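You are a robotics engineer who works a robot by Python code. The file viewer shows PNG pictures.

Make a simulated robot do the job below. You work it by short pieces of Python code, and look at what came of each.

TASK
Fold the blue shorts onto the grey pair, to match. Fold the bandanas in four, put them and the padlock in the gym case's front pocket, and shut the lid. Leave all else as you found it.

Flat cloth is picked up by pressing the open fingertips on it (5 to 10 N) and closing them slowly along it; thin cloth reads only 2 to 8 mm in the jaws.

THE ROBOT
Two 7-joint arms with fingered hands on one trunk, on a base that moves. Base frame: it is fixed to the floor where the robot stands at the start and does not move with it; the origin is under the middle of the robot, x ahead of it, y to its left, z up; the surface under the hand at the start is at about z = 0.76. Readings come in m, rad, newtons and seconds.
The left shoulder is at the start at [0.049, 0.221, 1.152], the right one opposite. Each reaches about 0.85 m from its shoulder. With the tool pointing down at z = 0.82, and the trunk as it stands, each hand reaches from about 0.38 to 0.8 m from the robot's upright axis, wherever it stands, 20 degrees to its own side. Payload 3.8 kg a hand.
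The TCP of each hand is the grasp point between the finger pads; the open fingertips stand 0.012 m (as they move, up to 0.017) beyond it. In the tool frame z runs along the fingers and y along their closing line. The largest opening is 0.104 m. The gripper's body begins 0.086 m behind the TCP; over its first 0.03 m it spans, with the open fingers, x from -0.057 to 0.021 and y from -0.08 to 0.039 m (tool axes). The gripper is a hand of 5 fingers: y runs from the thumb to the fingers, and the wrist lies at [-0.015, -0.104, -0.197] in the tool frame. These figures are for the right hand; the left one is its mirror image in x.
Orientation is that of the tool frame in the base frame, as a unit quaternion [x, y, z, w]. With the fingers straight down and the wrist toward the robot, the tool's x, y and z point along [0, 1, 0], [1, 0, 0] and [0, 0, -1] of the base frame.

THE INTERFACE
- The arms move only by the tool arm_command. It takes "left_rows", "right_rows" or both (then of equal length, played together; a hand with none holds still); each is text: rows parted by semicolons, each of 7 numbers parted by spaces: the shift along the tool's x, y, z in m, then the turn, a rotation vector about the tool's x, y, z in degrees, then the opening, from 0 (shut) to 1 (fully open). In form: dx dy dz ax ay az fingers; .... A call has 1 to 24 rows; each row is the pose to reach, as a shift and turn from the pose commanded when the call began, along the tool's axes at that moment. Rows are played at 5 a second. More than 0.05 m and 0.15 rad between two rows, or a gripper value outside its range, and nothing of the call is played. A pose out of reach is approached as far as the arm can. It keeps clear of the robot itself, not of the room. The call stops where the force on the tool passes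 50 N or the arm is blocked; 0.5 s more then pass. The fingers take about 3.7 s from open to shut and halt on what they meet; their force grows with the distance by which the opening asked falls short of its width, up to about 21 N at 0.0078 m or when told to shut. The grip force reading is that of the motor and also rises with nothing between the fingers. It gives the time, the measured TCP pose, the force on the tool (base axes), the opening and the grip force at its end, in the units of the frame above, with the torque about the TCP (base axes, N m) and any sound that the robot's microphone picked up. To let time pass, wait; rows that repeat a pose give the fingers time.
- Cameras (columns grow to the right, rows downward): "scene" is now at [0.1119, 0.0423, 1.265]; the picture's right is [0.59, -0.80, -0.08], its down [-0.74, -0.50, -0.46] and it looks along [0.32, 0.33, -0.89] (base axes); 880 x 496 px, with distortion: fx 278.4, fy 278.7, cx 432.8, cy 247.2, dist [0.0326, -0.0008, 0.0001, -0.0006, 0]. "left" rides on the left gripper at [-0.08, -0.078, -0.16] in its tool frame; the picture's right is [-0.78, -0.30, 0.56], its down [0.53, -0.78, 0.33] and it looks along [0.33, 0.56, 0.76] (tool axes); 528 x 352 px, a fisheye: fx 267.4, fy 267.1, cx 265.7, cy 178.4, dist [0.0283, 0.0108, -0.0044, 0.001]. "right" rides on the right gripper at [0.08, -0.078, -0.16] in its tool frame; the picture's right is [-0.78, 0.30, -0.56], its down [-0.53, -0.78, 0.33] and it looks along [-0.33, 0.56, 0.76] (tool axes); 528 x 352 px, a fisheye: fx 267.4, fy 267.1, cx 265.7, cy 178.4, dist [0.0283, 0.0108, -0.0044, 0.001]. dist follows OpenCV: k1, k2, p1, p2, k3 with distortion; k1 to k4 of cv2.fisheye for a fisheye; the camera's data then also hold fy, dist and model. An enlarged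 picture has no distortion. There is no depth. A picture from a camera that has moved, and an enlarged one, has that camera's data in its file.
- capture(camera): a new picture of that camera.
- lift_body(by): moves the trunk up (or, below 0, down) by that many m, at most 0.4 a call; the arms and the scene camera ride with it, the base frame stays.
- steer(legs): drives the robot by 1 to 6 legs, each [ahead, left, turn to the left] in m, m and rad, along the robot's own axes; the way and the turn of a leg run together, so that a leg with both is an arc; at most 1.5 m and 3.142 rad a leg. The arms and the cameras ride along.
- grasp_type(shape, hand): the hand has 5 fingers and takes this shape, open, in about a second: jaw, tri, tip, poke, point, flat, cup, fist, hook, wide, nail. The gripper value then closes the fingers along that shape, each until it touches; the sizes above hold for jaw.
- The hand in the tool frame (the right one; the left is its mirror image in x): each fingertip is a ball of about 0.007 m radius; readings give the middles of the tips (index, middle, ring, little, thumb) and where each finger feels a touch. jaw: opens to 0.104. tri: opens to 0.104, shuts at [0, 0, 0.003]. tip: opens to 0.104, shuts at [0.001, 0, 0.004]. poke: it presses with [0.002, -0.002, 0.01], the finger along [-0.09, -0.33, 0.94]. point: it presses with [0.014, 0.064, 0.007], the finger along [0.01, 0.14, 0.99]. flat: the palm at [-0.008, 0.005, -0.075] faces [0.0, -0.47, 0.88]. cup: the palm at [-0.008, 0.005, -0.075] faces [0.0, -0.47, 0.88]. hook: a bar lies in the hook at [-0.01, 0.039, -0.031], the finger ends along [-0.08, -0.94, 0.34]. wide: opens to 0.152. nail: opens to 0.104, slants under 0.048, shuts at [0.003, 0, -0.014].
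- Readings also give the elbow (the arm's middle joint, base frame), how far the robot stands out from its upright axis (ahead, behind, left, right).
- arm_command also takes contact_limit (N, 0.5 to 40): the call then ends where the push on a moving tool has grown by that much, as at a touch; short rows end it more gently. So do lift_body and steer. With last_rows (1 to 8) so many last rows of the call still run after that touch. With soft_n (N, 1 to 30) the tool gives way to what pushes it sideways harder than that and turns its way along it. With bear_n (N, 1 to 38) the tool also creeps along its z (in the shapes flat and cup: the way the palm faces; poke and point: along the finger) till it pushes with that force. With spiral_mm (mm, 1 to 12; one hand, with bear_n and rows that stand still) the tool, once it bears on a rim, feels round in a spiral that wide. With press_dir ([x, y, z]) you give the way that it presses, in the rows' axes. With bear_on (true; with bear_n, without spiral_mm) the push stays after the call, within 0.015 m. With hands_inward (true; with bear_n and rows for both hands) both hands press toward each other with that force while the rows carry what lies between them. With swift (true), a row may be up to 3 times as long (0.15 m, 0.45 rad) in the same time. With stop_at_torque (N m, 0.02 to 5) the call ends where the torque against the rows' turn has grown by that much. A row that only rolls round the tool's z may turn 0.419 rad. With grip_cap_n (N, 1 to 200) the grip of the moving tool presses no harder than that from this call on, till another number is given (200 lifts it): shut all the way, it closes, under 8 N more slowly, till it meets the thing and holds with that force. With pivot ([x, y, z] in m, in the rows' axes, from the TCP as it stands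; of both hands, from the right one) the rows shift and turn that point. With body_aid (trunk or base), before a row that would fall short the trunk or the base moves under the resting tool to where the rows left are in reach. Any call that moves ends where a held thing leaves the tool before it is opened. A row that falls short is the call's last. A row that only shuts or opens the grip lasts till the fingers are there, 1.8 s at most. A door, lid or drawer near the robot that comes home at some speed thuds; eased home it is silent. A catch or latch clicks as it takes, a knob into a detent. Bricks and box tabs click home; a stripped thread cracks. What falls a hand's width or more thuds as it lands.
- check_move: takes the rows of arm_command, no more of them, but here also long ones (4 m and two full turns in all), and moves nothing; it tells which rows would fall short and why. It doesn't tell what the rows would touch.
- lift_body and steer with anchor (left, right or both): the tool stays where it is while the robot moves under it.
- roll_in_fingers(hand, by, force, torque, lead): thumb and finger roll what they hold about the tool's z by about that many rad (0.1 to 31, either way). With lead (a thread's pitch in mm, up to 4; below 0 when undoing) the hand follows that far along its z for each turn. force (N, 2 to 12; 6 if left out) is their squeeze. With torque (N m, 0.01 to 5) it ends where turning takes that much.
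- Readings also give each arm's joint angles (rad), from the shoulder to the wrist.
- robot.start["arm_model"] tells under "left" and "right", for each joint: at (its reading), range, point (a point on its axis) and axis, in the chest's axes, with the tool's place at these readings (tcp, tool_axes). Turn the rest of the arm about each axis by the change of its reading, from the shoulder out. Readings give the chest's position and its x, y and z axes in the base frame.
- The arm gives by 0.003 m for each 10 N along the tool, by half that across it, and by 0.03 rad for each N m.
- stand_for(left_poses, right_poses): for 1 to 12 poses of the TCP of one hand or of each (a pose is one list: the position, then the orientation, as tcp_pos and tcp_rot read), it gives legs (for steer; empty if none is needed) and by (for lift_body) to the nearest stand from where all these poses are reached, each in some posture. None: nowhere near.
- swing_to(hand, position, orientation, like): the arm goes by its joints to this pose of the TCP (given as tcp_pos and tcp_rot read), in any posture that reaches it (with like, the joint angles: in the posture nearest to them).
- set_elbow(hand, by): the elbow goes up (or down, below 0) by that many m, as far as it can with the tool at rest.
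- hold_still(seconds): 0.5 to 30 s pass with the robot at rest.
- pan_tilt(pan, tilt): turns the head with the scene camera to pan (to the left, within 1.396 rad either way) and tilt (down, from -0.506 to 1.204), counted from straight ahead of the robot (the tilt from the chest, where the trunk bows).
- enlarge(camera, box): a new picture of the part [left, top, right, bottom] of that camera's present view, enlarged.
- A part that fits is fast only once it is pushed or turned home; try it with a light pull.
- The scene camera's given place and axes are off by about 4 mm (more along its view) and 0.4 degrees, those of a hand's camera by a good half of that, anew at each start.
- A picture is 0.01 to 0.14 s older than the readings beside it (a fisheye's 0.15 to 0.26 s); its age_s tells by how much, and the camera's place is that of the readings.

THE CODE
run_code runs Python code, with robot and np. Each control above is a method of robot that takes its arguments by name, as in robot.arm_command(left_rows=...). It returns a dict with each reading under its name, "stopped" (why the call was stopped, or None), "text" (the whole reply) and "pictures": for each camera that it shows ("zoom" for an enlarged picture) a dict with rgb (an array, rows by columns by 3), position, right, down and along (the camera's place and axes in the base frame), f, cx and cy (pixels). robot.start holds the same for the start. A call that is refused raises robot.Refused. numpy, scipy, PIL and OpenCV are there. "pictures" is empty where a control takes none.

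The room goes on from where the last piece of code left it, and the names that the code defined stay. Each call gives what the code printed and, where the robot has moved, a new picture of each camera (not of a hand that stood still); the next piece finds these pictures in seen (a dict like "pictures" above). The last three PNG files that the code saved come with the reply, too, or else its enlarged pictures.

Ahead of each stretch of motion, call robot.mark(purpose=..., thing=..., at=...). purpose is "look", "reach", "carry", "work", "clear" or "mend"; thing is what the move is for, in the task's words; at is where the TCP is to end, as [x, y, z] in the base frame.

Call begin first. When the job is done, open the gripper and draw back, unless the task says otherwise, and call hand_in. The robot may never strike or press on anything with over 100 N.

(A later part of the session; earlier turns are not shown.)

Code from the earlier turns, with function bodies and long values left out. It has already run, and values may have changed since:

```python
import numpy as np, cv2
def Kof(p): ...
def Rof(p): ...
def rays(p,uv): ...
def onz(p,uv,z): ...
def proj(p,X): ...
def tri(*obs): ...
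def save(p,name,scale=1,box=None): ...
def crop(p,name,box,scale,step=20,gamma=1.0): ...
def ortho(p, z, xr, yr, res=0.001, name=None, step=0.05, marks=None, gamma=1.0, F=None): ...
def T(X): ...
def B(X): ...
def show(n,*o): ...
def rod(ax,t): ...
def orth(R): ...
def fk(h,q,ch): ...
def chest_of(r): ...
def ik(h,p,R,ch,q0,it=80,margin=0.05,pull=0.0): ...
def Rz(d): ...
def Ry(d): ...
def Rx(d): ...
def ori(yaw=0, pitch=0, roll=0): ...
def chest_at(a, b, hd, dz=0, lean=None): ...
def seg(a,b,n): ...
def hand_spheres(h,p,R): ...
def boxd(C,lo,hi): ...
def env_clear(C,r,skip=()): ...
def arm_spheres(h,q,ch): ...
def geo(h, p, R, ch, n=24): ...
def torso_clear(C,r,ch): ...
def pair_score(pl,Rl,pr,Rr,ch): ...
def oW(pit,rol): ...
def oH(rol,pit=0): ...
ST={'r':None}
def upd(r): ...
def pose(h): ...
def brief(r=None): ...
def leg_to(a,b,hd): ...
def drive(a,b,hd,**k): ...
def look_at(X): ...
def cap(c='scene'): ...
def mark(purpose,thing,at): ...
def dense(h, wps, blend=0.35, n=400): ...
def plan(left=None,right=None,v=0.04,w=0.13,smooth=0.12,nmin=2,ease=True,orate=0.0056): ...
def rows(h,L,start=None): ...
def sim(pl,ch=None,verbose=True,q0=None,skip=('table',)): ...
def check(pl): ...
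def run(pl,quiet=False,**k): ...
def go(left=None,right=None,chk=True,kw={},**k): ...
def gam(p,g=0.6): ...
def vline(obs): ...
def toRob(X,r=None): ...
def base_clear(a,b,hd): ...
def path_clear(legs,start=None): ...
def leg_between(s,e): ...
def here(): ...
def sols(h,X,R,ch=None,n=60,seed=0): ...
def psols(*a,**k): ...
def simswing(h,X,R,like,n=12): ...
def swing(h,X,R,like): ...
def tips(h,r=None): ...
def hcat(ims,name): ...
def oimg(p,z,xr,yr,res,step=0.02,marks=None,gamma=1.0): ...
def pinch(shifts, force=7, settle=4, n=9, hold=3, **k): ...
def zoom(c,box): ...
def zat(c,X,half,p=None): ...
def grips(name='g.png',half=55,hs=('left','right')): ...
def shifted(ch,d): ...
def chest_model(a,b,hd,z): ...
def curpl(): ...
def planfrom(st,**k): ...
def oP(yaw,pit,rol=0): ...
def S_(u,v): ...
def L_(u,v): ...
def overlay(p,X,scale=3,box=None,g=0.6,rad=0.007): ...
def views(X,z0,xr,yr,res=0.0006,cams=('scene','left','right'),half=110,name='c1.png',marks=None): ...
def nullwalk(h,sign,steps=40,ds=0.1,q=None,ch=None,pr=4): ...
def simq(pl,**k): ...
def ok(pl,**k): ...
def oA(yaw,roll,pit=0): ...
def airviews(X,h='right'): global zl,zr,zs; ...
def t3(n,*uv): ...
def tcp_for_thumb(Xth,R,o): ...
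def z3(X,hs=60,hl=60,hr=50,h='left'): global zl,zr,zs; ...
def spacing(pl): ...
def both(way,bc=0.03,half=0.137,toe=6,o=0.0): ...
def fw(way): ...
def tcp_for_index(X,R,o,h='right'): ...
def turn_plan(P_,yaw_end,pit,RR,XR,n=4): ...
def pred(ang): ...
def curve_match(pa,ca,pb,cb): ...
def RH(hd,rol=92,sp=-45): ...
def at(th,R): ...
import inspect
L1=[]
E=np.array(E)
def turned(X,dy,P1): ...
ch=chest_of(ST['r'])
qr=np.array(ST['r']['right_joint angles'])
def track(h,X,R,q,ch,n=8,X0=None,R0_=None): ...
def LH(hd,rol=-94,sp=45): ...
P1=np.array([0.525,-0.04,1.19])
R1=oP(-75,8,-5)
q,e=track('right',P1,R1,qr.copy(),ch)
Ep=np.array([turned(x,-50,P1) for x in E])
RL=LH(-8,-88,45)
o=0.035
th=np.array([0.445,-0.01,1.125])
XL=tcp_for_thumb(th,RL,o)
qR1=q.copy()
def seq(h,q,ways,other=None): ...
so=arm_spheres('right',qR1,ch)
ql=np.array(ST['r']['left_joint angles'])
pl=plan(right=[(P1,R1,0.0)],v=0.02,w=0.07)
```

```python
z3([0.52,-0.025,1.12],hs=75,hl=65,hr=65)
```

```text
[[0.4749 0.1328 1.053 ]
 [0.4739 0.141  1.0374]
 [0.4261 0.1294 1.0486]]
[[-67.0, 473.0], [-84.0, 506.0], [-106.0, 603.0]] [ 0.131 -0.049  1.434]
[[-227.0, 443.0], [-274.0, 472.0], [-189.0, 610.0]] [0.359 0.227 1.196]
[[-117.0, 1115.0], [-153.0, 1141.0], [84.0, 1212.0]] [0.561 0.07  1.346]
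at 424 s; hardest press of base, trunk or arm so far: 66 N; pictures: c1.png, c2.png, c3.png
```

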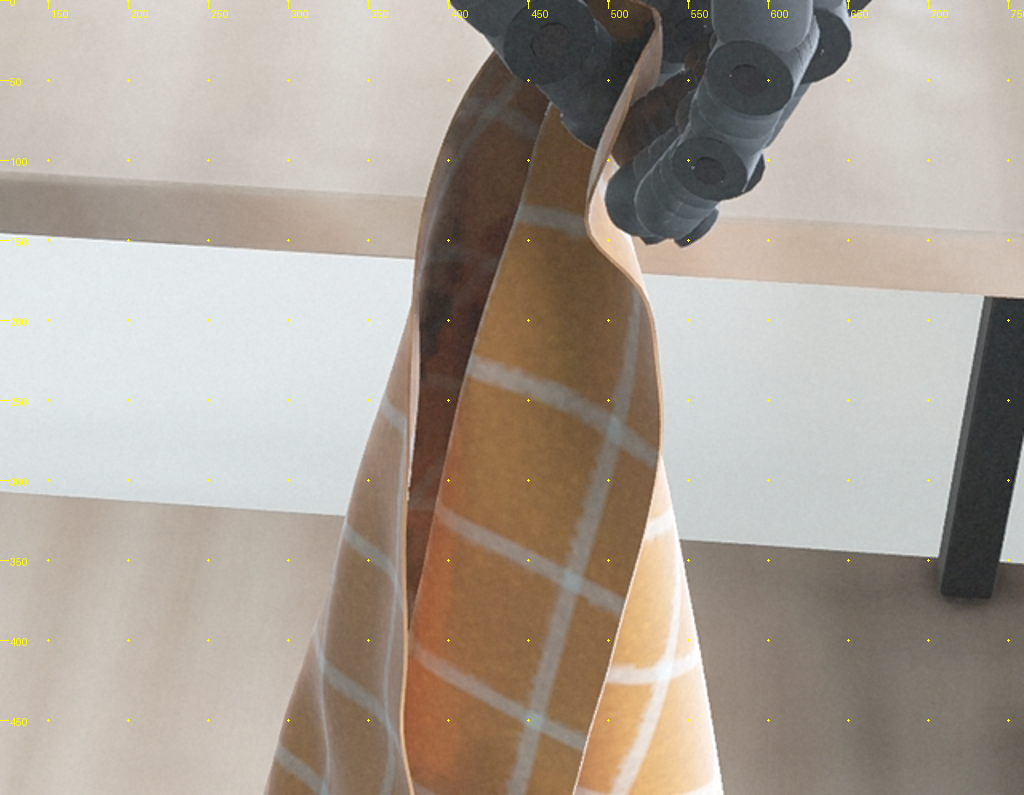

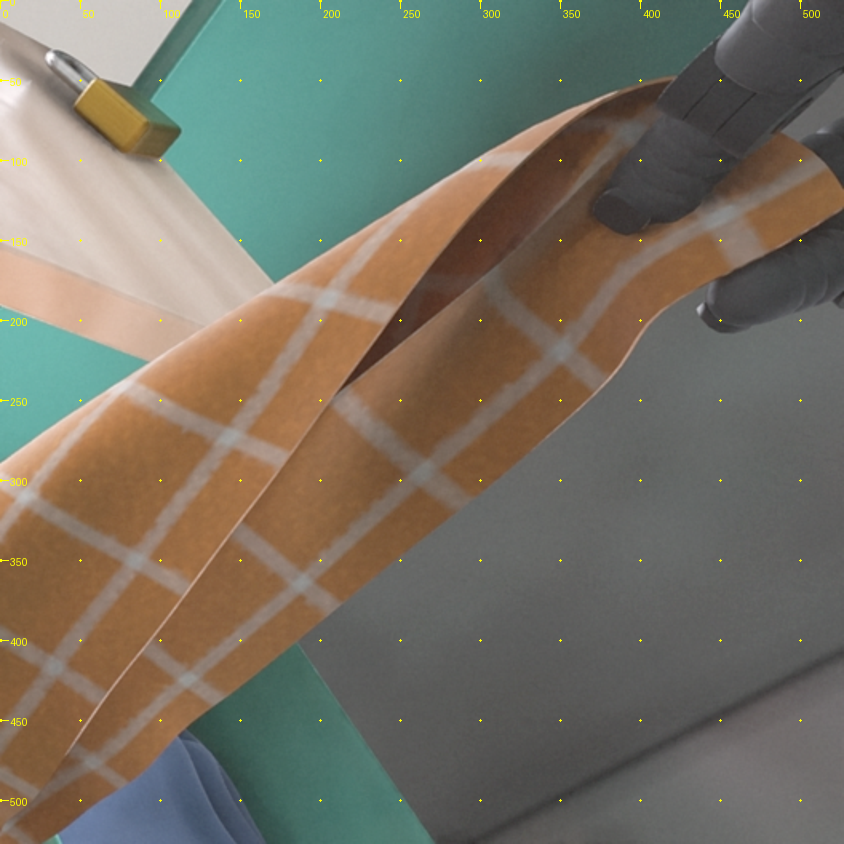

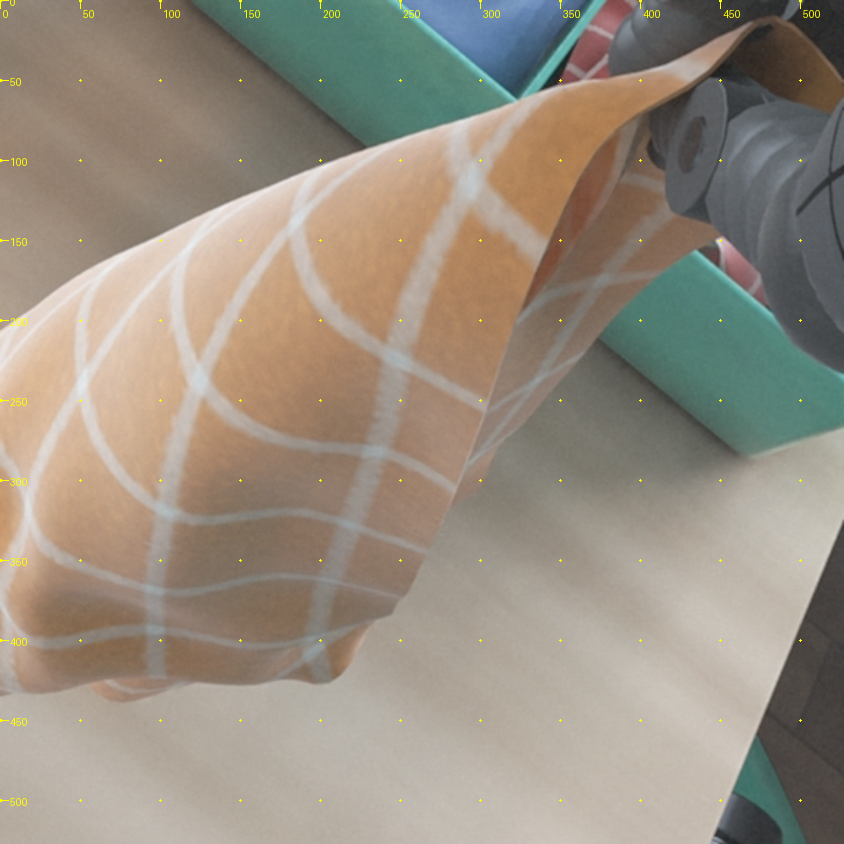

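```python
E2=[]
for n,(a,b,c) in enumerate([((381,160),(328,99),(340,162)),((378,277),(247,198),(303,255)),((373,378),(179,288),(283,306)),((373,468),(118,370),(267,345))]):
    E2.append(t3('edge%d'%(n+3),a,b,c)); t3('   s+l',a,b,None);  t3('   l+r',None,b,c)
t3('l1_5',(366,360),(143,273),(234,283)); t3('l1_6',(363,447),(85,350),(220,327))
print('A flap')
t3('A3',(503,264),(351,219),None); t3('A4',(477,360),(262,293),None); t3('A5',(455,450),(188,362),None)
t3('Ae3',(531,285),(378,243),None); t3('Ae4',(509,379),(293,317),None); t3('Ae5',(485,466),(210,381),None)
print(tips('right'))
```

```text
edge3 [ 0.5252 -0.011   1.1719] [0.0186, 0.0136, 0.0101]
   s+l [ 0.5176 -0.0024  1.1719] [0.0146, 0.0146]
   l+r [ 0.5333 -0.0128  1.1838] [0.003, 0.003]
edge4 [ 0.5145 -0.0086  1.1377] [0.0191, 0.0165, 0.0065]
   s+l [ 0.5092 -0.0028  1.1389] [0.0172, 0.0172]
   l+r [ 0.5224 -0.0069  1.1516] [0.0031, 0.0031]
edge5 [ 0.5053 -0.0085  1.1052] [0.019, 0.0168, 0.0058]
   s+l [ 0.5011 -0.0033  1.1066] [0.0175, 0.0175]
   l+r [ 0.5131 -0.0066  1.1191] [0.0037, 0.0037]
edge6 [ 0.4968 -0.0094  1.0721] [0.0173, 0.0159, 0.0049]
   s+l [ 0.4946 -0.0054  1.073 ] [0.0163, 0.0163]
   l+r [ 0.5039 -0.0072  1.0852] [0.0044, 0.0044]
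l1_5 [ 0.5185 -0.0056  1.1002] [0.0191, 0.0164, 0.007]
l1_6 [ 0.5103 -0.0053  1.0675] [0.0176, 0.0159, 0.006]
A flap
A3 [ 0.5041 -0.0402  1.1489] [0.0154, 0.0154]
A4 [ 0.4995 -0.0349  1.1167] [0.0163, 0.0163]
A5 [ 0.4938 -0.0306  1.0847] [0.0165, 0.0165]
Ae3 [ 0.4965 -0.0489  1.148 ] [0.0152, 0.0152]
Ae4 [ 0.4914 -0.0452  1.1167] [0.0156, 0.0156]
Ae5 [ 0.4882 -0.0405  1.0836] [0.0158, 0.0158]
[[ 0.5341 -0.0474  1.1862]
 [ 0.5173 -0.05    1.1867]
 [ 0.5003 -0.0507  1.1859]
 [ 0.4836 -0.0551  1.1973]
 [ 0.5248 -0.0429  1.1902]]
at 424 s; hardest press of base, trunk or arm so far: 66 N; pictures: none, as the robot has not moved
```

```python
E2=[]
for n,(a,b,c) in enumerate([((400,72),(328,99),(340,162)),((381,165),(247,198),(303,255)),((378,277),(179,288),(283,306)),((373,378),(118,370),(267,345)),((373,468),(64,437),(252,373))]):
    E2.append(t3('edge%d'%(n+3),a,b,c))
t3('l1_6',(366,360),(85,350),(220,327)); t3('l1_7',(363,447),(35,416),(206,362))
print('A flap')
t3('A3',(503,264),(262,293),(378,175)); t3('A4',(477,360),(188,362),None); t3('A5',(455,450),(117,425),None)
t3('Ae3',(531,285),(293,317),None); t3('Ae4',(509,379),(210,381),None); t3('Ae5',(485,466),(139,437),None)
t3('fold',(440,133),(306,178),None);t3('A3b',(415,228),(208,245),None)
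```

```text
edge3 [ 0.5316 -0.0122  1.1813] [0.004, 0.0039, 0.0039]
edge4 [ 0.522  -0.0066  1.1511] [0.001, 0.0031, 0.0032]
edge5 [ 0.5123 -0.0067  1.1176] [0.0021, 0.0042, 0.0037]
edge6 [ 0.5029 -0.0066  1.0841] [0.0023, 0.0046, 0.0046]
edge7 [ 0.4952 -0.0072  1.0515] [0.0022, 0.0054, 0.0054]
l1_6 [ 0.5161 -0.0031  1.0795] [0.0025, 0.0051, 0.0053]
l1_7 [ 0.5081 -0.0024  1.0474] [0.0022, 0.0054, 0.0055]
A flap
A3 [ 0.5124 -0.0449  1.1263] [0.0027, 0.0049, 0.005]
A4 [ 0.5085 -0.0373  1.0907] [0.0028, 0.0028]
A5 [ 0.5032 -0.0318  1.0557] [0.0028, 0.0028]
Ae3 [ 0.5057 -0.0523  1.1238] [0.0021, 0.0021]
Ae4 [ 0.5024 -0.0476  1.0891] [0.0027, 0.0027]
Ae5 [ 0.4981 -0.0419  1.0554] [0.0034, 0.0034]
fold [ 0.5264 -0.0229  1.1614] [0.0014, 0.0014]
A3b [ 0.5263 -0.0156  1.1278] [0.0033, 0.0033]
at 424 s; hardest press of base, trunk or arm so far: 66 N; pictures: none, as the robot has not moved
```

```python
RL=LH(-5,-88,45); o=0.035
th=np.array([0.452,-0.015,1.12]); XL=tcp_for_thumb(th,RL,o); print(XL.round(3))
likeL=[0.36,0.5,-1.22,2.1,1.62,1.6,-0.85]
q1=simswing('left',XL,RL,likeL,n=16)
```

```text
[0.45  0.003 1.138]
goal [ 0.35  0.47 -1.22  2.09  1.62  1.63 -0.89] 0.0
   [0.45 0.14 1.05] elbow [0.07 0.45 1.28] 0.138 shelf 0.209 0.164
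   [0.43 0.09 1.05] elbow [0.09 0.45 1.27] 0.148 shelf 0.207 0.16
   [0.41 0.06 1.06] elbow [0.11 0.45 1.26] 0.158 shelf 0.2 0.162
   [0.39 0.02 1.07] elbow [0.13 0.44 1.25] 0.17 shelf 0.177 0.142
   [ 0.38 -0.01  1.08] elbow [0.14 0.44 1.24] 0.182 shelf 0.156 0.122
   [ 0.36 -0.04  1.1 ] elbow [0.16 0.43 1.22] 0.193 shelf 0.137 0.107
   [ 0.36 -0.06  1.12] elbow [0.17 0.42 1.21] 0.204 shelf 0.118 0.095
   [ 0.35 -0.07  1.15] elbow [0.18 0.4  1.19] 0.212 shelf 0.101 0.085
   [ 0.36 -0.08  1.17] elbow [0.19 0.39 1.17] 0.219 shelf 0.088 0.076
   [ 0.36 -0.08  1.19] elbow [0.19 0.38 1.15] 0.223 shelf 0.079 0.065
   [ 0.38 -0.08  1.2 ] elbow [0.19 0.36 1.12] 0.224 shelf 0.074 0.055
   [ 0.39 -0.07  1.21] elbow [0.19 0.35 1.1 ] 0.221 shelf 0.073 0.046
   [ 0.41 -0.06  1.21] elbow [0.18 0.33 1.08] 0.211 shelf 0.078 0.043
   [ 0.43 -0.04  1.2 ] elbow [0.17 0.31 1.07] 0.199 shelf 0.071 0.048
   [ 0.44 -0.02  1.17] elbow [0.16 0.29 1.05] 0.188 shelf 0.055 0.062
   [0.45 0.   1.14] elbow [0.15 0.27 1.03] 0.182 shelf 0.04 0.084
at 424 s; hardest press of base, trunk or arm so far: 66 N; pictures: none, as the robot has not moved
```

```python
mark('reach','orange bandana',XL)
swing('left',XL,RL,q1)
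z3([0.515,-0.015,1.125],hs=85,hl=70,hr=80)
```

```text
Traceback (most recent call last):
  File "code201", line 2, in <module>
    swing('left',XL,RL,q1)
    ~~~~~^^^^^^^^^^^^^^^^^
  File "code26", line 3, in swing
    r=upd(robot.swing_to(hand=h,position=[float(v) for v in B(X)],orientation=[float(v) for v in Rot.from_matrix(R).as_quat()],like=[float(v) for v in like])); brief(); return r
          ~~~~~~~~~~~~~~^^^^^^^^^^^^^^^^^^^^^^^^^^^^^^^^^^^^^^^^^^^^^^^^^^^^^^^^^^^^^^^^^^^^^^^^^^^^^^^^^^^^^^^^^^^^^^^^^^^^^^^^^^^^^^^^^^^^^^^^^^^^^^^^^^^^^
Refused: it found no way there; nothing moved
at 424 s; hardest press of base, trunk or arm so far: 66 N; pictures: scene
```

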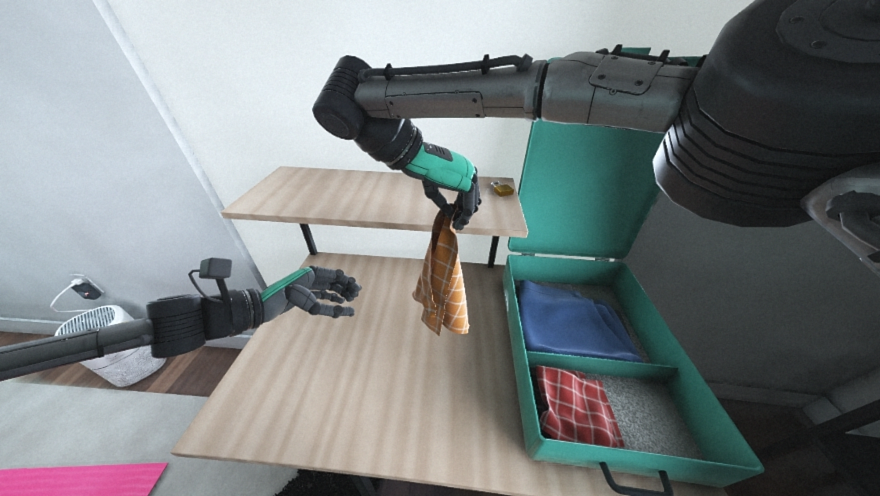

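```python
for X,R in ((XL,RL),(XL+[0.02,0.03,-0.03],LH(-20,-88,45)),(XL+[0.02,0.06,-0.05],LH(-40,-88,45))):
    pl=plan(left=[(X,R,0.035)],v=0.04,w=0.13)
    print(len(pl['left'])); sim(pl); check(pl)
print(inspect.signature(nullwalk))
```

```text
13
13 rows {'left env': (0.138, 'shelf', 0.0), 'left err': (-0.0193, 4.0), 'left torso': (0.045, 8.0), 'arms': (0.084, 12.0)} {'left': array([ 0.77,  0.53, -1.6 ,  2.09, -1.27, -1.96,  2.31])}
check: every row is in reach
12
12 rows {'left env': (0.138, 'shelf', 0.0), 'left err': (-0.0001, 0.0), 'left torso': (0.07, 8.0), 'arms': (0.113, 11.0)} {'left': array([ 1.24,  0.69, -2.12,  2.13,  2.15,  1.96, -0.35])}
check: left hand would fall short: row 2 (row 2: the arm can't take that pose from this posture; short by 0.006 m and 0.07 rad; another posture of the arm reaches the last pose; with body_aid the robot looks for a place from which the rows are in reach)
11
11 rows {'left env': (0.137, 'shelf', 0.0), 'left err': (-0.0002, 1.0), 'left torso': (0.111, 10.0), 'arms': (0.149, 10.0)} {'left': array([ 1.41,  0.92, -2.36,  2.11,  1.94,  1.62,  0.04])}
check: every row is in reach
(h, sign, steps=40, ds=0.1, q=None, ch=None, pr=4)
at 424 s; hardest press of base, trunk or arm so far: 66 N; pictures: scene
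```

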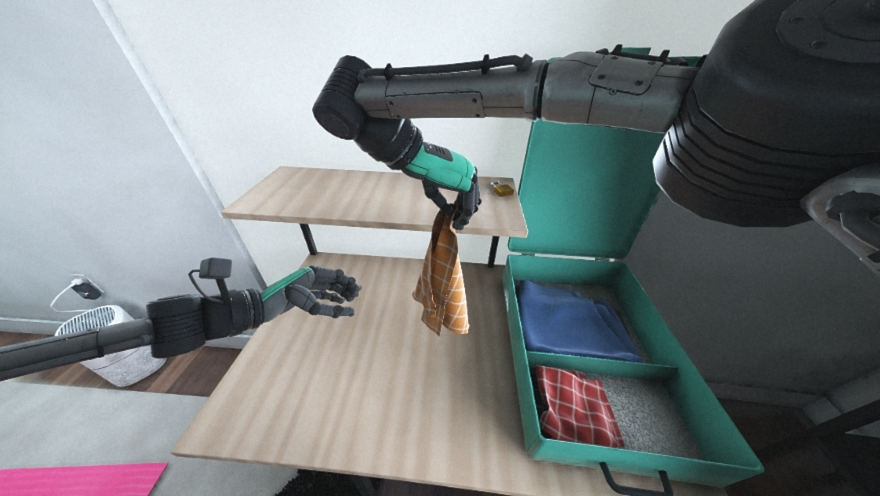

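```python
RL2=LH(-15,-88,45); XL2=np.array([0.452,0.03,1.105])
q1=simswing('left',XL2,RL2,[0.30,0.6,-1.2,2.1,1.55,1.35,-0.6],n=12)
```

```text
goal [ 0.23  0.67 -1.14  2.13  1.61  1.43 -0.64] 0.0
   [0.45 0.14 1.05] elbow [0.07 0.45 1.28] 0.138 shelf 0.209 0.164
   [0.43 0.09 1.05] elbow [0.09 0.45 1.27] 0.152 shelf 0.207 0.162
   [0.4  0.04 1.06] elbow [0.11 0.45 1.26] 0.166 shelf 0.19 0.161
   [0.38 0.01 1.07] elbow [0.13 0.44 1.24] 0.18 shelf 0.163 0.136
   [ 0.37 -0.02  1.09] elbow [0.15 0.43 1.22] 0.192 shelf 0.138 0.116
   [ 0.36 -0.05  1.12] elbow [0.16 0.42 1.2 ] 0.201 shelf 0.115 0.1
   [ 0.37 -0.06  1.14] elbow [0.16 0.41 1.17] 0.207 shelf 0.095 0.085
   [ 0.38 -0.06  1.16] elbow [0.16 0.39 1.15] 0.208 shelf 0.081 0.073
   [ 0.4  -0.05  1.17] elbow [0.16 0.38 1.12] 0.201 shelf 0.077 0.065
   [ 0.42 -0.03  1.16] elbow [0.15 0.36 1.1 ] 0.189 shelf 0.08 0.068
   [ 0.44 -0.    1.14] elbow [0.13 0.34 1.07] 0.177 shelf 0.068 0.086
   [0.45 0.03 1.11] elbow [0.11 0.32 1.05] 0.172 shelf 0.047 0.12
at 424 s; hardest press of base, trunk or arm so far: 66 N; pictures: none, as the robot has not moved
```

```python
mark('reach','orange bandana',XL2)
try:
    swing('left',XL2,RL2,q1)
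    z3([0.515,-0.015,1.125],hs=85,hl=70,hr=80)
except robot.Refused as e: print('refused',e)
```

```text
refused it found no way there; nothing moved
at 424 s; hardest press of base, trunk or arm so far: 66 N; pictures: scene
```

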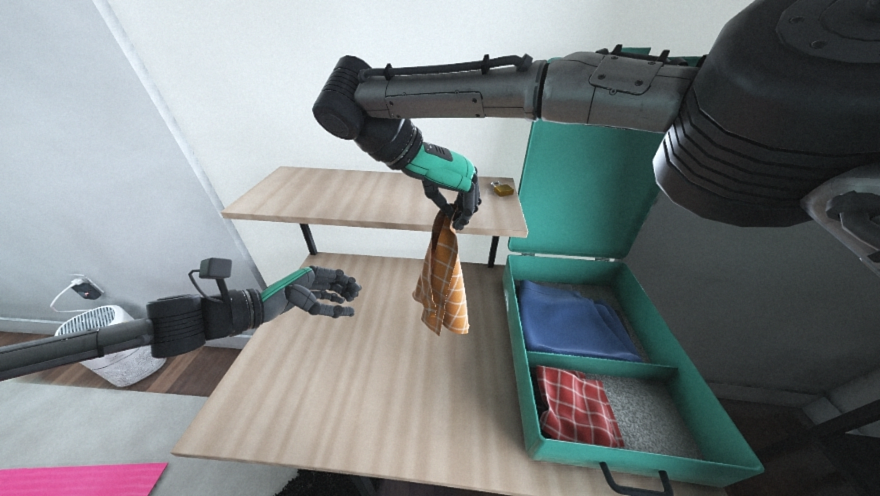

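```python
ch=chest_of(ST['r'])
a_=nullwalk('left',1,steps=24,pr=3); print('---'); b_=nullwalk('left',-1,steps=24,pr=3)
print(type(a_))
```

```text
[ 1.38  1.6  -1.88  2.17  0.23  0.08  2.26] [0.07 0.45 1.28] 0.0
[ 1.18  1.6  -1.68  2.17  0.3   0.08  2.2 ] [0.07 0.45 1.28] 0.0001
[ 0.97  1.6  -1.48  2.17  0.35  0.08  2.14] [0.07 0.45 1.28] 0.0
[ 0.77  1.6  -1.27  2.17  0.41  0.08  2.09] [0.07 0.45 1.28] 0.0001
[ 0.56  1.6  -1.07  2.17  0.48  0.09  2.03] [0.07 0.45 1.28] 0.0
[ 0.36  1.6  -0.87  2.17  0.55  0.09  1.96] [0.07 0.45 1.28] 0.0002
[ 0.16  1.61 -0.68  2.17  0.64  0.1   1.88] [0.07 0.45 1.29] 0.0002
[-0.02  1.62 -0.51  2.17  0.75  0.1   1.77] [0.08 0.45 1.29] 0.0
---
[ 1.51  1.6  -2.01  2.17  0.18  0.08  2.31] [0.07 0.45 1.27] 0.0
[ 1.71  1.6  -2.21  2.17  0.1   0.08  2.38] [0.07 0.45 1.27] 0.0002
[ 1.9   1.61 -2.39  2.17 -0.01  0.08  2.48] [0.07 0.45 1.27] 0.0001
[ 2.07  1.62 -2.55  2.17 -0.14  0.08  2.62] [0.06 0.45 1.27] 0.0002
[ 2.17  1.63 -2.66  2.17 -0.3   0.08  2.76] [0.06 0.45 1.27] 0.0002
[ 2.17  1.63 -2.66  2.17 -0.3   0.08  2.77] [0.06 0.45 1.27] 0.0002
[ 2.17  1.63 -2.66  2.17 -0.3   0.08  2.77] [0.06 0.45 1.27] 0.0002
[ 2.17  1.63 -2.66  2.17 -0.3   0.08  2.77] [0.06 0.45 1.27] 0.0002
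<class 'numpy.ndarray'>
at 424 s; hardest press of base, trunk or arm so far: 66 N; pictures: none, as the robot has not moved
```

```python
for hd,X,like in ((-45,[0.46,0.10,1.08],[0.3,0.9,-1.2,2.1,1.5,1.0,-0.1]),(-30,[0.46,0.07,1.10],[0.3,0.8,-1.2,2.1,1.5,1.2,-0.3])):
    q1=simswing('left',X,LH(hd,-88,45),like,n=6)
    pl=plan(left=[(np.array(X),LH(hd,-88,45),0.035)],v=0.04,w=0.13); sim(pl); check(pl)
print(ST['r']['text'][-1500:])
```

```text
goal [ 0.29  1.19 -1.13  2.09  1.47  1.08  0.18] 0.0
   [0.45 0.14 1.05] elbow [0.07 0.45 1.28] 0.138 shelf 0.209 0.164
   [0.42 0.09 1.05] elbow [0.09 0.45 1.27] 0.157 shelf 0.207 0.174
   [0.4  0.05 1.07] elbow [0.11 0.45 1.25] 0.168 shelf 0.186 0.161
   [0.41 0.04 1.09] elbow [0.11 0.44 1.22] 0.168 shelf 0.161 0.141
   [0.43 0.05 1.1 ] elbow [0.11 0.43 1.19] 0.156 shelf 0.138 0.143
   [0.46 0.1  1.08] elbow [0.1  0.42 1.16] 0.145 shelf 0.126 0.179
10 rows {'left env': (0.138, 'shelf', 0.0), 'left err': (-0.0001, 0.0), 'left torso': (0.126, 9.0), 'arms': (0.165, 0.0)} {'left': array([ 1.45,  1.08, -2.43,  2.09,  1.77,  1.51,  0.2 ])}
check: every row is in reach
goal [ 0.25  1.   -1.11  2.19  1.65  1.23 -0.28] 0.0001
   [0.45 0.14 1.05] elbow [0.07 0.45 1.28] 0.138 shelf 0.209 0.164
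   [0.41 0.06 1.06] elbow [0.1  0.45 1.26] 0.164 shelf 0.198 0.17
   [0.38 0.01 1.09] elbow [0.12 0.44 1.23] 0.182 shelf 0.155 0.127
   [ 0.39 -0.01  1.13] elbow [0.13 0.43 1.2 ] 0.187 shelf 0.117 0.097
   [0.43 0.01 1.14] elbow [0.13 0.41 1.16] 0.171 shelf 0.095 0.096
   [0.46 0.07 1.1 ] elbow [0.1  0.39 1.12] 0.155 shelf 0.081 0.146
11 rows {'left env': (0.138, 'shelf', 0.0), 'left err': (-0.0002, 0.0), 'left torso': (0.081, 9.0), 'arms': (0.146, 10.0)} {'left': array([ 1.39,  0.88, -2.34,  2.19,  2.04,  1.81, -0.12])}
check: every row is in reach
time: 422.0
left_tcp_pos: [0.4029, 0.2423, 1.0493]
left_tcp_rot: [0.476, 0.714, -0.287, 0.426]
left_wrist_force: [0.5, 1.1, -0.2]
left_moment: [-0.07, 0.01, -0.19]
left_opening: 0.0336
left_finger_force: 0.1
left_shape: jaw
left_fingertips: [[-0.0066, 0.0241, 0.0042], [0.0111, 0.0244, 0.0043], [0.0273, 0.0248, 0.0002], [0.0432, 0.0273, -0.0115], [-0.0008, -0.0246, 0.0031]]
left_joint angles: [1.447, 1.599, -1.948, 2.173, 0.206, 0.079, 2.283]
left_elbow: [-0.0451, 0.458, 1.275]
right_tcp_pos: [0.519, 0.0894, 1.1894]
right_tcp_rot: [0.964, 0.252, 0.068, 0.047]
right_wrist_force: [0.2, -0.2, 0.4]
right_moment: [0.05, 0.07, 0.01]
right_opening: 0.0016
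right_finger_force: 21.1
right_shape: jaw
right_fingertips: [[0.0065, 0.0084, 0.005], [-0.0102, 0.0067, 0.0025], [-0.0268, 0.003, 0.001], [-0.0427, 0.0044, -0.0121], [-0.0008, 0.0022, -0.0006]]
right_joint angles: [1.995, -0.099, -1.833, 1.194, 1.499, -2.019, 2.456]
right_elbow: [0.3629, -0.1379, 1.3931]
right joints allow a turn about the tool's z of: [0.698, -4.189]
trunk travel left (down, up): [-0.361, 0.096]
robot x, y, heading: [0.0485, -0.0526, 0.241]
stands out: [0.52, 0.37, 0.58, 0.33]
chest position: [0.024, -0.0544, 1.2895]
chest axes: [[0.9697, 0.2428, -0.0261], [-0.2428, 0.9701, 0.0001], [0.0253, 0.0063, 0.9997]]
head pan, tilt: [0.106, 0.653]
hardest press of base, trunk or arm so far: 66 N
stops so far: 2
at 424 s; hardest press of base, trunk or arm so far: 66 N; pictures: scene
```

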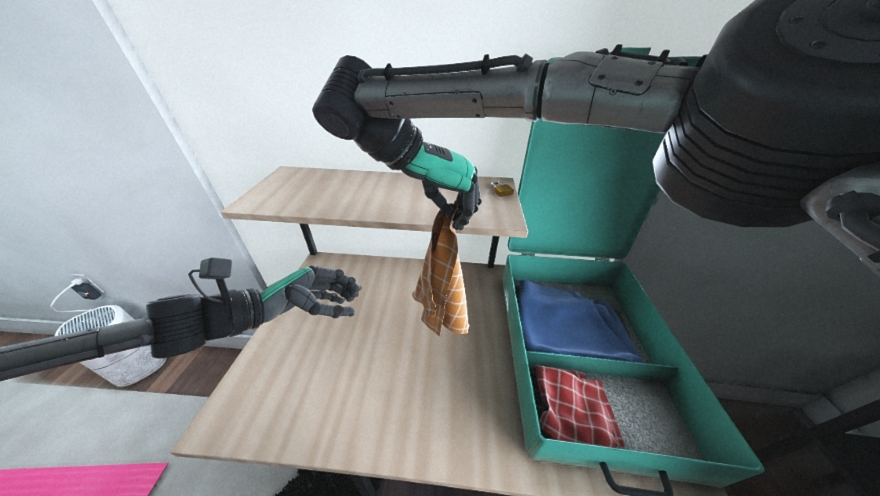

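```python
done=False
for hd,X,like in ((-30,[0.46,0.07,1.10],[0.25,1.0,-1.11,2.19,1.65,1.23,-0.28]),(-45,[0.46,0.10,1.08],[0.15,1.05,-1.0,2.09,1.5,0.95,0.15])):
    mark('reach','orange bandana',X)
    try:
        swing('left',X,LH(hd,-88,45),like); done=True; break
    except robot.Refused as e: print('refused',hd,e)
if done: z3([0.515,-0.015,1.125],hs=85,hl=70,hr=80)
```

```text
refused -30 it found no way there; nothing moved
refused -45 it found no way there; nothing moved
at 424 s; hardest press of base, trunk or arm so far: 66 N; pictures: scene
```

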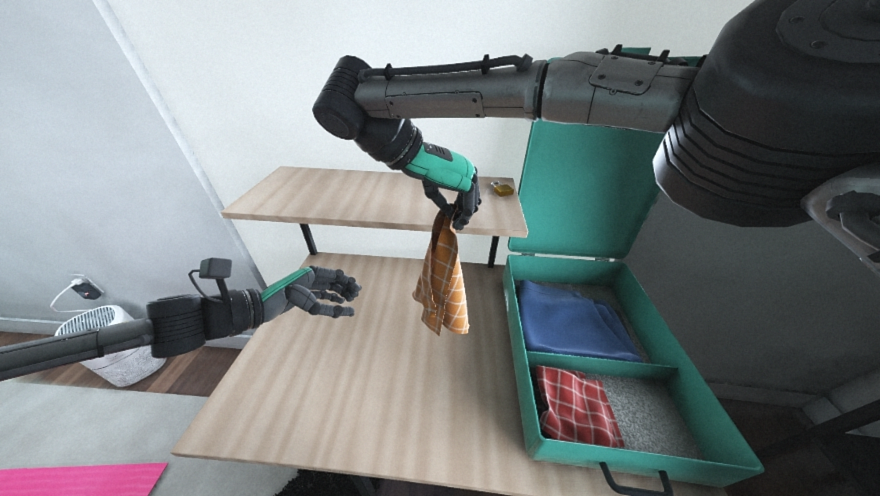

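```python
X=np.array([0.455,0.075,1.10])
pl=plan(left=[(X,LH(-35,-88,45),0.035)],v=0.04,w=0.12); sim(pl)
if check(pl):
    mark('reach','orange bandana',X); run(pl)
```

```text
12 rows {'left env': (0.138, 'shelf', 0.0), 'left err': (-0.0001, 0.0), 'left torso': (0.09, 10.0), 'arms': (0.15, 11.0)} {'left': array([ 1.42,  0.96, -2.38,  2.2 ,  1.96,  1.7 , -0.05])}
check: every row is in reach
t 429.3 stopped: None
  left T [0.4548 0.0752 1.1002] z [ 0.82 -0.57 -0.03] y [0.43 0.57 0.7 ] F [0.1 1.6 0.1] open 0.0336 grip 0.1 elbow [0.06 0.39 1.1 ] q [-0.06  0.95 -0.76  2.19  1.5   0.99 -0.16]
  right T [ 0.5245 -0.0407  1.1896] z [ 0.14 -0.09 -0.99] y [ 0.25 -0.96  0.12] F [ 0.3 -0.1  0.3] open 0.0016 grip 21.3 elbow [ 0.32 -0.22  1.39] q [ 2.   -0.1  -1.84  1.2   1.51 -2.01  2.46]
  robot T [ 0.034 -0.063] hd -0.4 chest z 1.2909 lean 1.5
  > left joints allow a turn about the tool's z of: [3.84, -1.047]
  > hardest press of base, trunk or arm so far: 66 N
  > stops so far: 2
at 429 s; hardest press of base, trunk or arm so far: 66 N; pictures: scene, left
```

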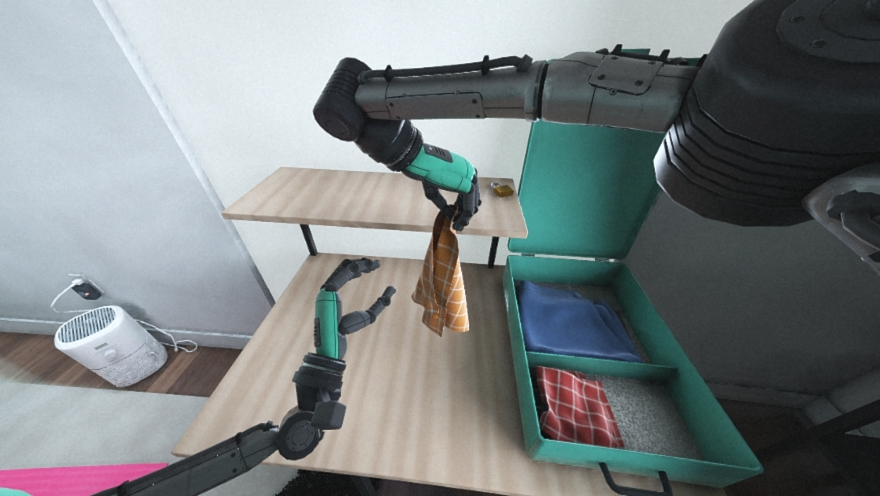

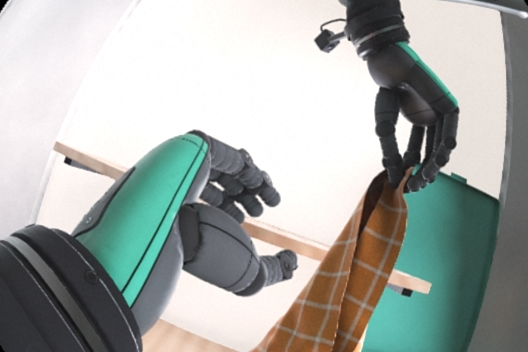

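```python
z3([0.52,-0.02,1.12],hs=75,hl=70,hr=65)
```

```text
[[0.4659 0.0826 1.1217]
 [0.473  0.0932 1.1094]
 [0.4465 0.059  1.0833]]
[[69.0, 343.0], [45.0, 356.0], [148.0, 492.0]] [ 0.131 -0.049  1.435]
[[-78.0, 112.0], [-129.0, 145.0], [-36.0, 295.0]] [0.26  0.075 1.108]
[[200.0, 878.0], [114.0, 912.0], [282.0, 739.0]] [0.56  0.07  1.346]
at 430 s; hardest press of base, trunk or arm so far: 66 N; pictures: c1.png, c2.png, c3.png
```

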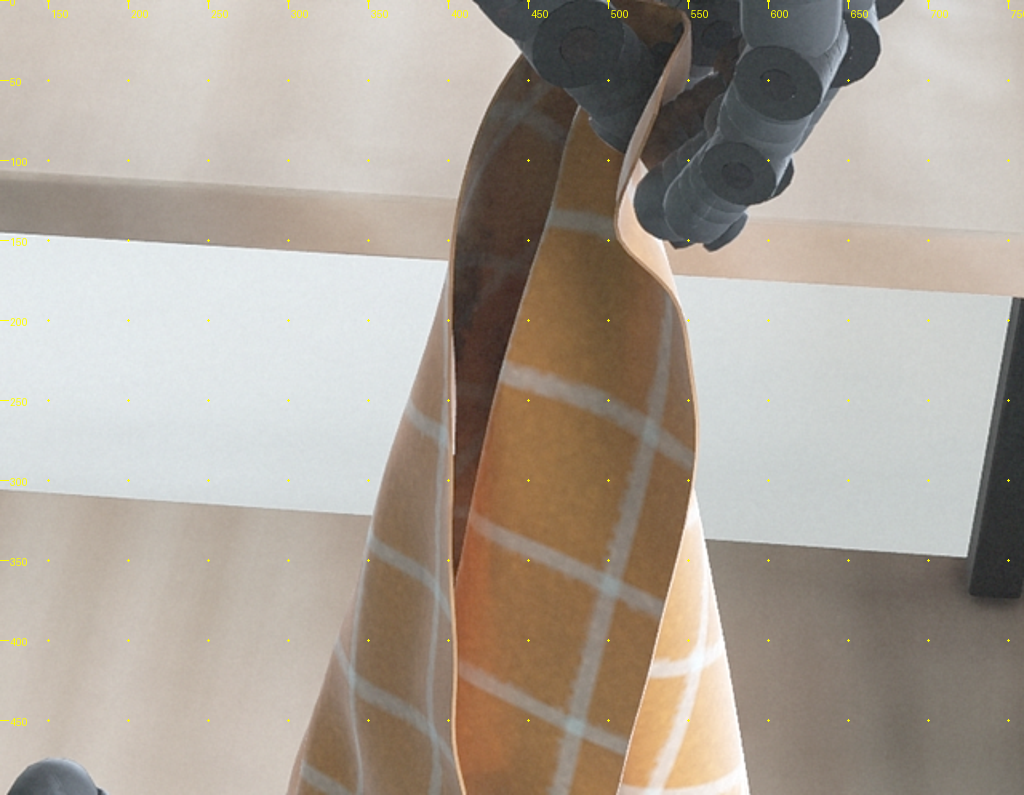

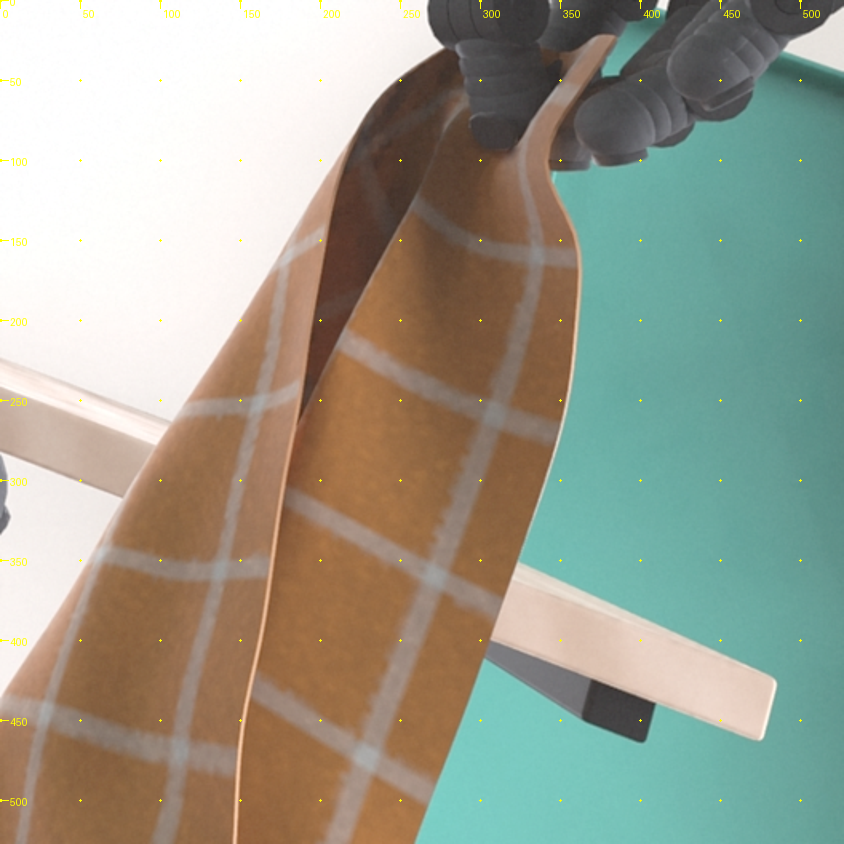

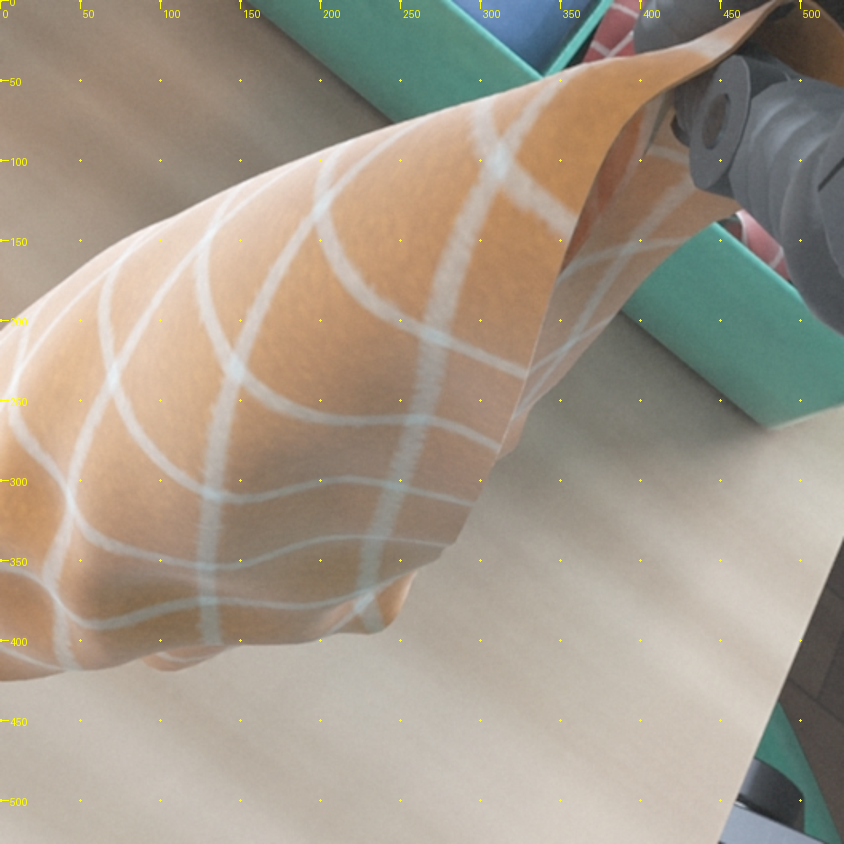

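```python
E2=[]
for n,(a,b,c) in enumerate([((402,165),(203,145),(329,234)),((404,277),(187,241),(313,279)),((402,385),(168,353),(295,315)),((404,472),(147,476),(279,341))]):
    E2.append(t3('edge%d'%(n+4),a,b,c)); t3('    s+l',a,b,None)
t3('l1_5',(396,270),(160,254),(260,262));t3('l1_6',(392,362),(137,357),(246,304)); t3('l1_7',(389,450),(111,470),(234,336))
print('A flap')
t3('A3',(526,268),(307,259),None); t3('A4',(502,364),(271,361),None); t3('A5',(480,455),(228,474),None)
t3('Ae3',(553,288),(348,271),None); t3('Ae4',(533,381),(313,381),None)
t3('fold2',(463,135),(258,128),None);t3('fold3',(435,231),(213,212),None); t3('fold4',(415,323),(180,308),None)
print('thumb check'); t3('lthumb',(155,499),None,None) if 0 else None
```

```text
edge4 [ 0.5201 -0.0087  1.149 ] [0.0028, 0.0043, 0.0043]
    s+l [ 0.5267 -0.0077  1.1464] [0.0011, 0.0011]
edge5 [ 0.5095 -0.0099  1.1162] [0.0016, 0.0042, 0.0046]
    s+l [ 0.5148 -0.0085  1.1135] [0.0, 0.0]
edge6 [ 0.4995 -0.0106  1.0822] [0.0013, 0.0039, 0.0049]
    s+l [ 0.5026 -0.0086  1.0799] [0.0005, 0.0005]
edge7 [ 0.492  -0.0119  1.0501] [0.0015, 0.0042, 0.0051]
    s+l [ 0.4966 -0.01    1.0467] [0.0002, 0.0002]
l1_5 [ 0.5217 -0.0067  1.1092] [0.0017, 0.0038, 0.0048]
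l1_6 [ 0.5128 -0.0061  1.0774] [0.0021, 0.0041, 0.005]
l1_7 [ 0.5044 -0.0058  1.0457] [0.0022, 0.0045, 0.0053]
A flap
A3 [ 0.5147 -0.0455  1.1203] [0.0001, 0.0001]
A4 [ 0.5072 -0.0397  1.0874] [0.0003, 0.0003]
A5 [ 0.5007 -0.0338  1.0535] [0.0009, 0.0009]
Ae3 [ 0.506  -0.0539  1.1204] [0.0002, 0.0002]
Ae4 [ 0.5013 -0.0497  1.0865] [0.0002, 0.0002]
fold2 [ 0.5284 -0.025   1.1579] [0.0003, 0.0003]
fold3 [ 0.5236 -0.017   1.1254] [0.0002, 0.0002]
fold4 [ 0.5164 -0.0122  1.0931] [0.0005, 0.0005]
thumb check
at 430 s; hardest press of base, trunk or arm so far: 66 N; pictures: none, as the robot has not moved
```

```python
o=0.035; off=np.zeros(3)
RL=LH(-3,-88,42)
W=[(tcp_for_thumb([0.472,0.005,1.13],LH(-15,-88,44),o),LH(-15,-88,44),o),(tcp_for_thumb([0.505,-0.018,1.156],RL,o),RL,o)]
pl=plan(left=W,v=0.022,w=0.07); sim(pl)
if check(pl):
    mark('reach','orange bandana',W[-1][0]); run(pl)
    z3([0.52,-0.02,1.15],hs=55,hl=70,hr=65)
```

```text
11 rows {'left env': (0.144, 'shelf', 9.0), 'left err': (-0.0, 0.0), 'left torso': (0.021, 10.0), 'arms': (0.034, 10.0)} {'left': array([ 0.15,  0.18, -0.85,  2.01,  1.5 ,  1.27, -0.94])}
check: every row is in reach
t 432.2 stopped: None
  left T [0.5023 0.0009 1.1733] z [ 1.   -0.05 -0.03] y [0.06 0.74 0.67] F [0.1 2.  0.2] open 0.0336 grip 0.1 elbow [0.11 0.2  1.  ] q [ 0.18  0.2  -0.87  2.02  1.52  1.3  -0.94]
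  right T [ 0.5247 -0.0405  1.1897] z [ 0.13 -0.09 -0.99] y [ 0.25 -0.96  0.13] F [ 0.4 -0.1  0.3] open 0.0016 grip 20.9 elbow [ 0.32 -0.22  1.39] q [ 2.   -0.1  -1.84  1.2   1.51 -2.01  2.46]
  robot T [ 0.034 -0.063] hd -0.4 chest z 1.2906 lean 1.5
  > left joints allow a turn about the tool's z of: [2.269, -0.873]
  > hardest press of base, trunk or arm so far: 66 N
  > stops so far: 2
[[ 0.5079  0.0141  1.1942]
 [ 0.5082  0.0262  1.1812]
 [ 0.5038 -0.018   1.1573]]
[[273.0, 103.0], [217.0, 153.0], [429.0, 272.0]] [ 0.131 -0.05   1.435]
[[178.0, -4.0], [123.0, 31.0], [224.0, 193.0]] [ 0.337 -0.102  1.186]
[[334.0, 380.0], [263.0, 454.0], [347.0, 278.0]] [0.561 0.07  1.346]
at 433 s; hardest press of base, trunk or arm so far: 66 N; pictures: scene, left, c1.png, c2.png, c3.png
```

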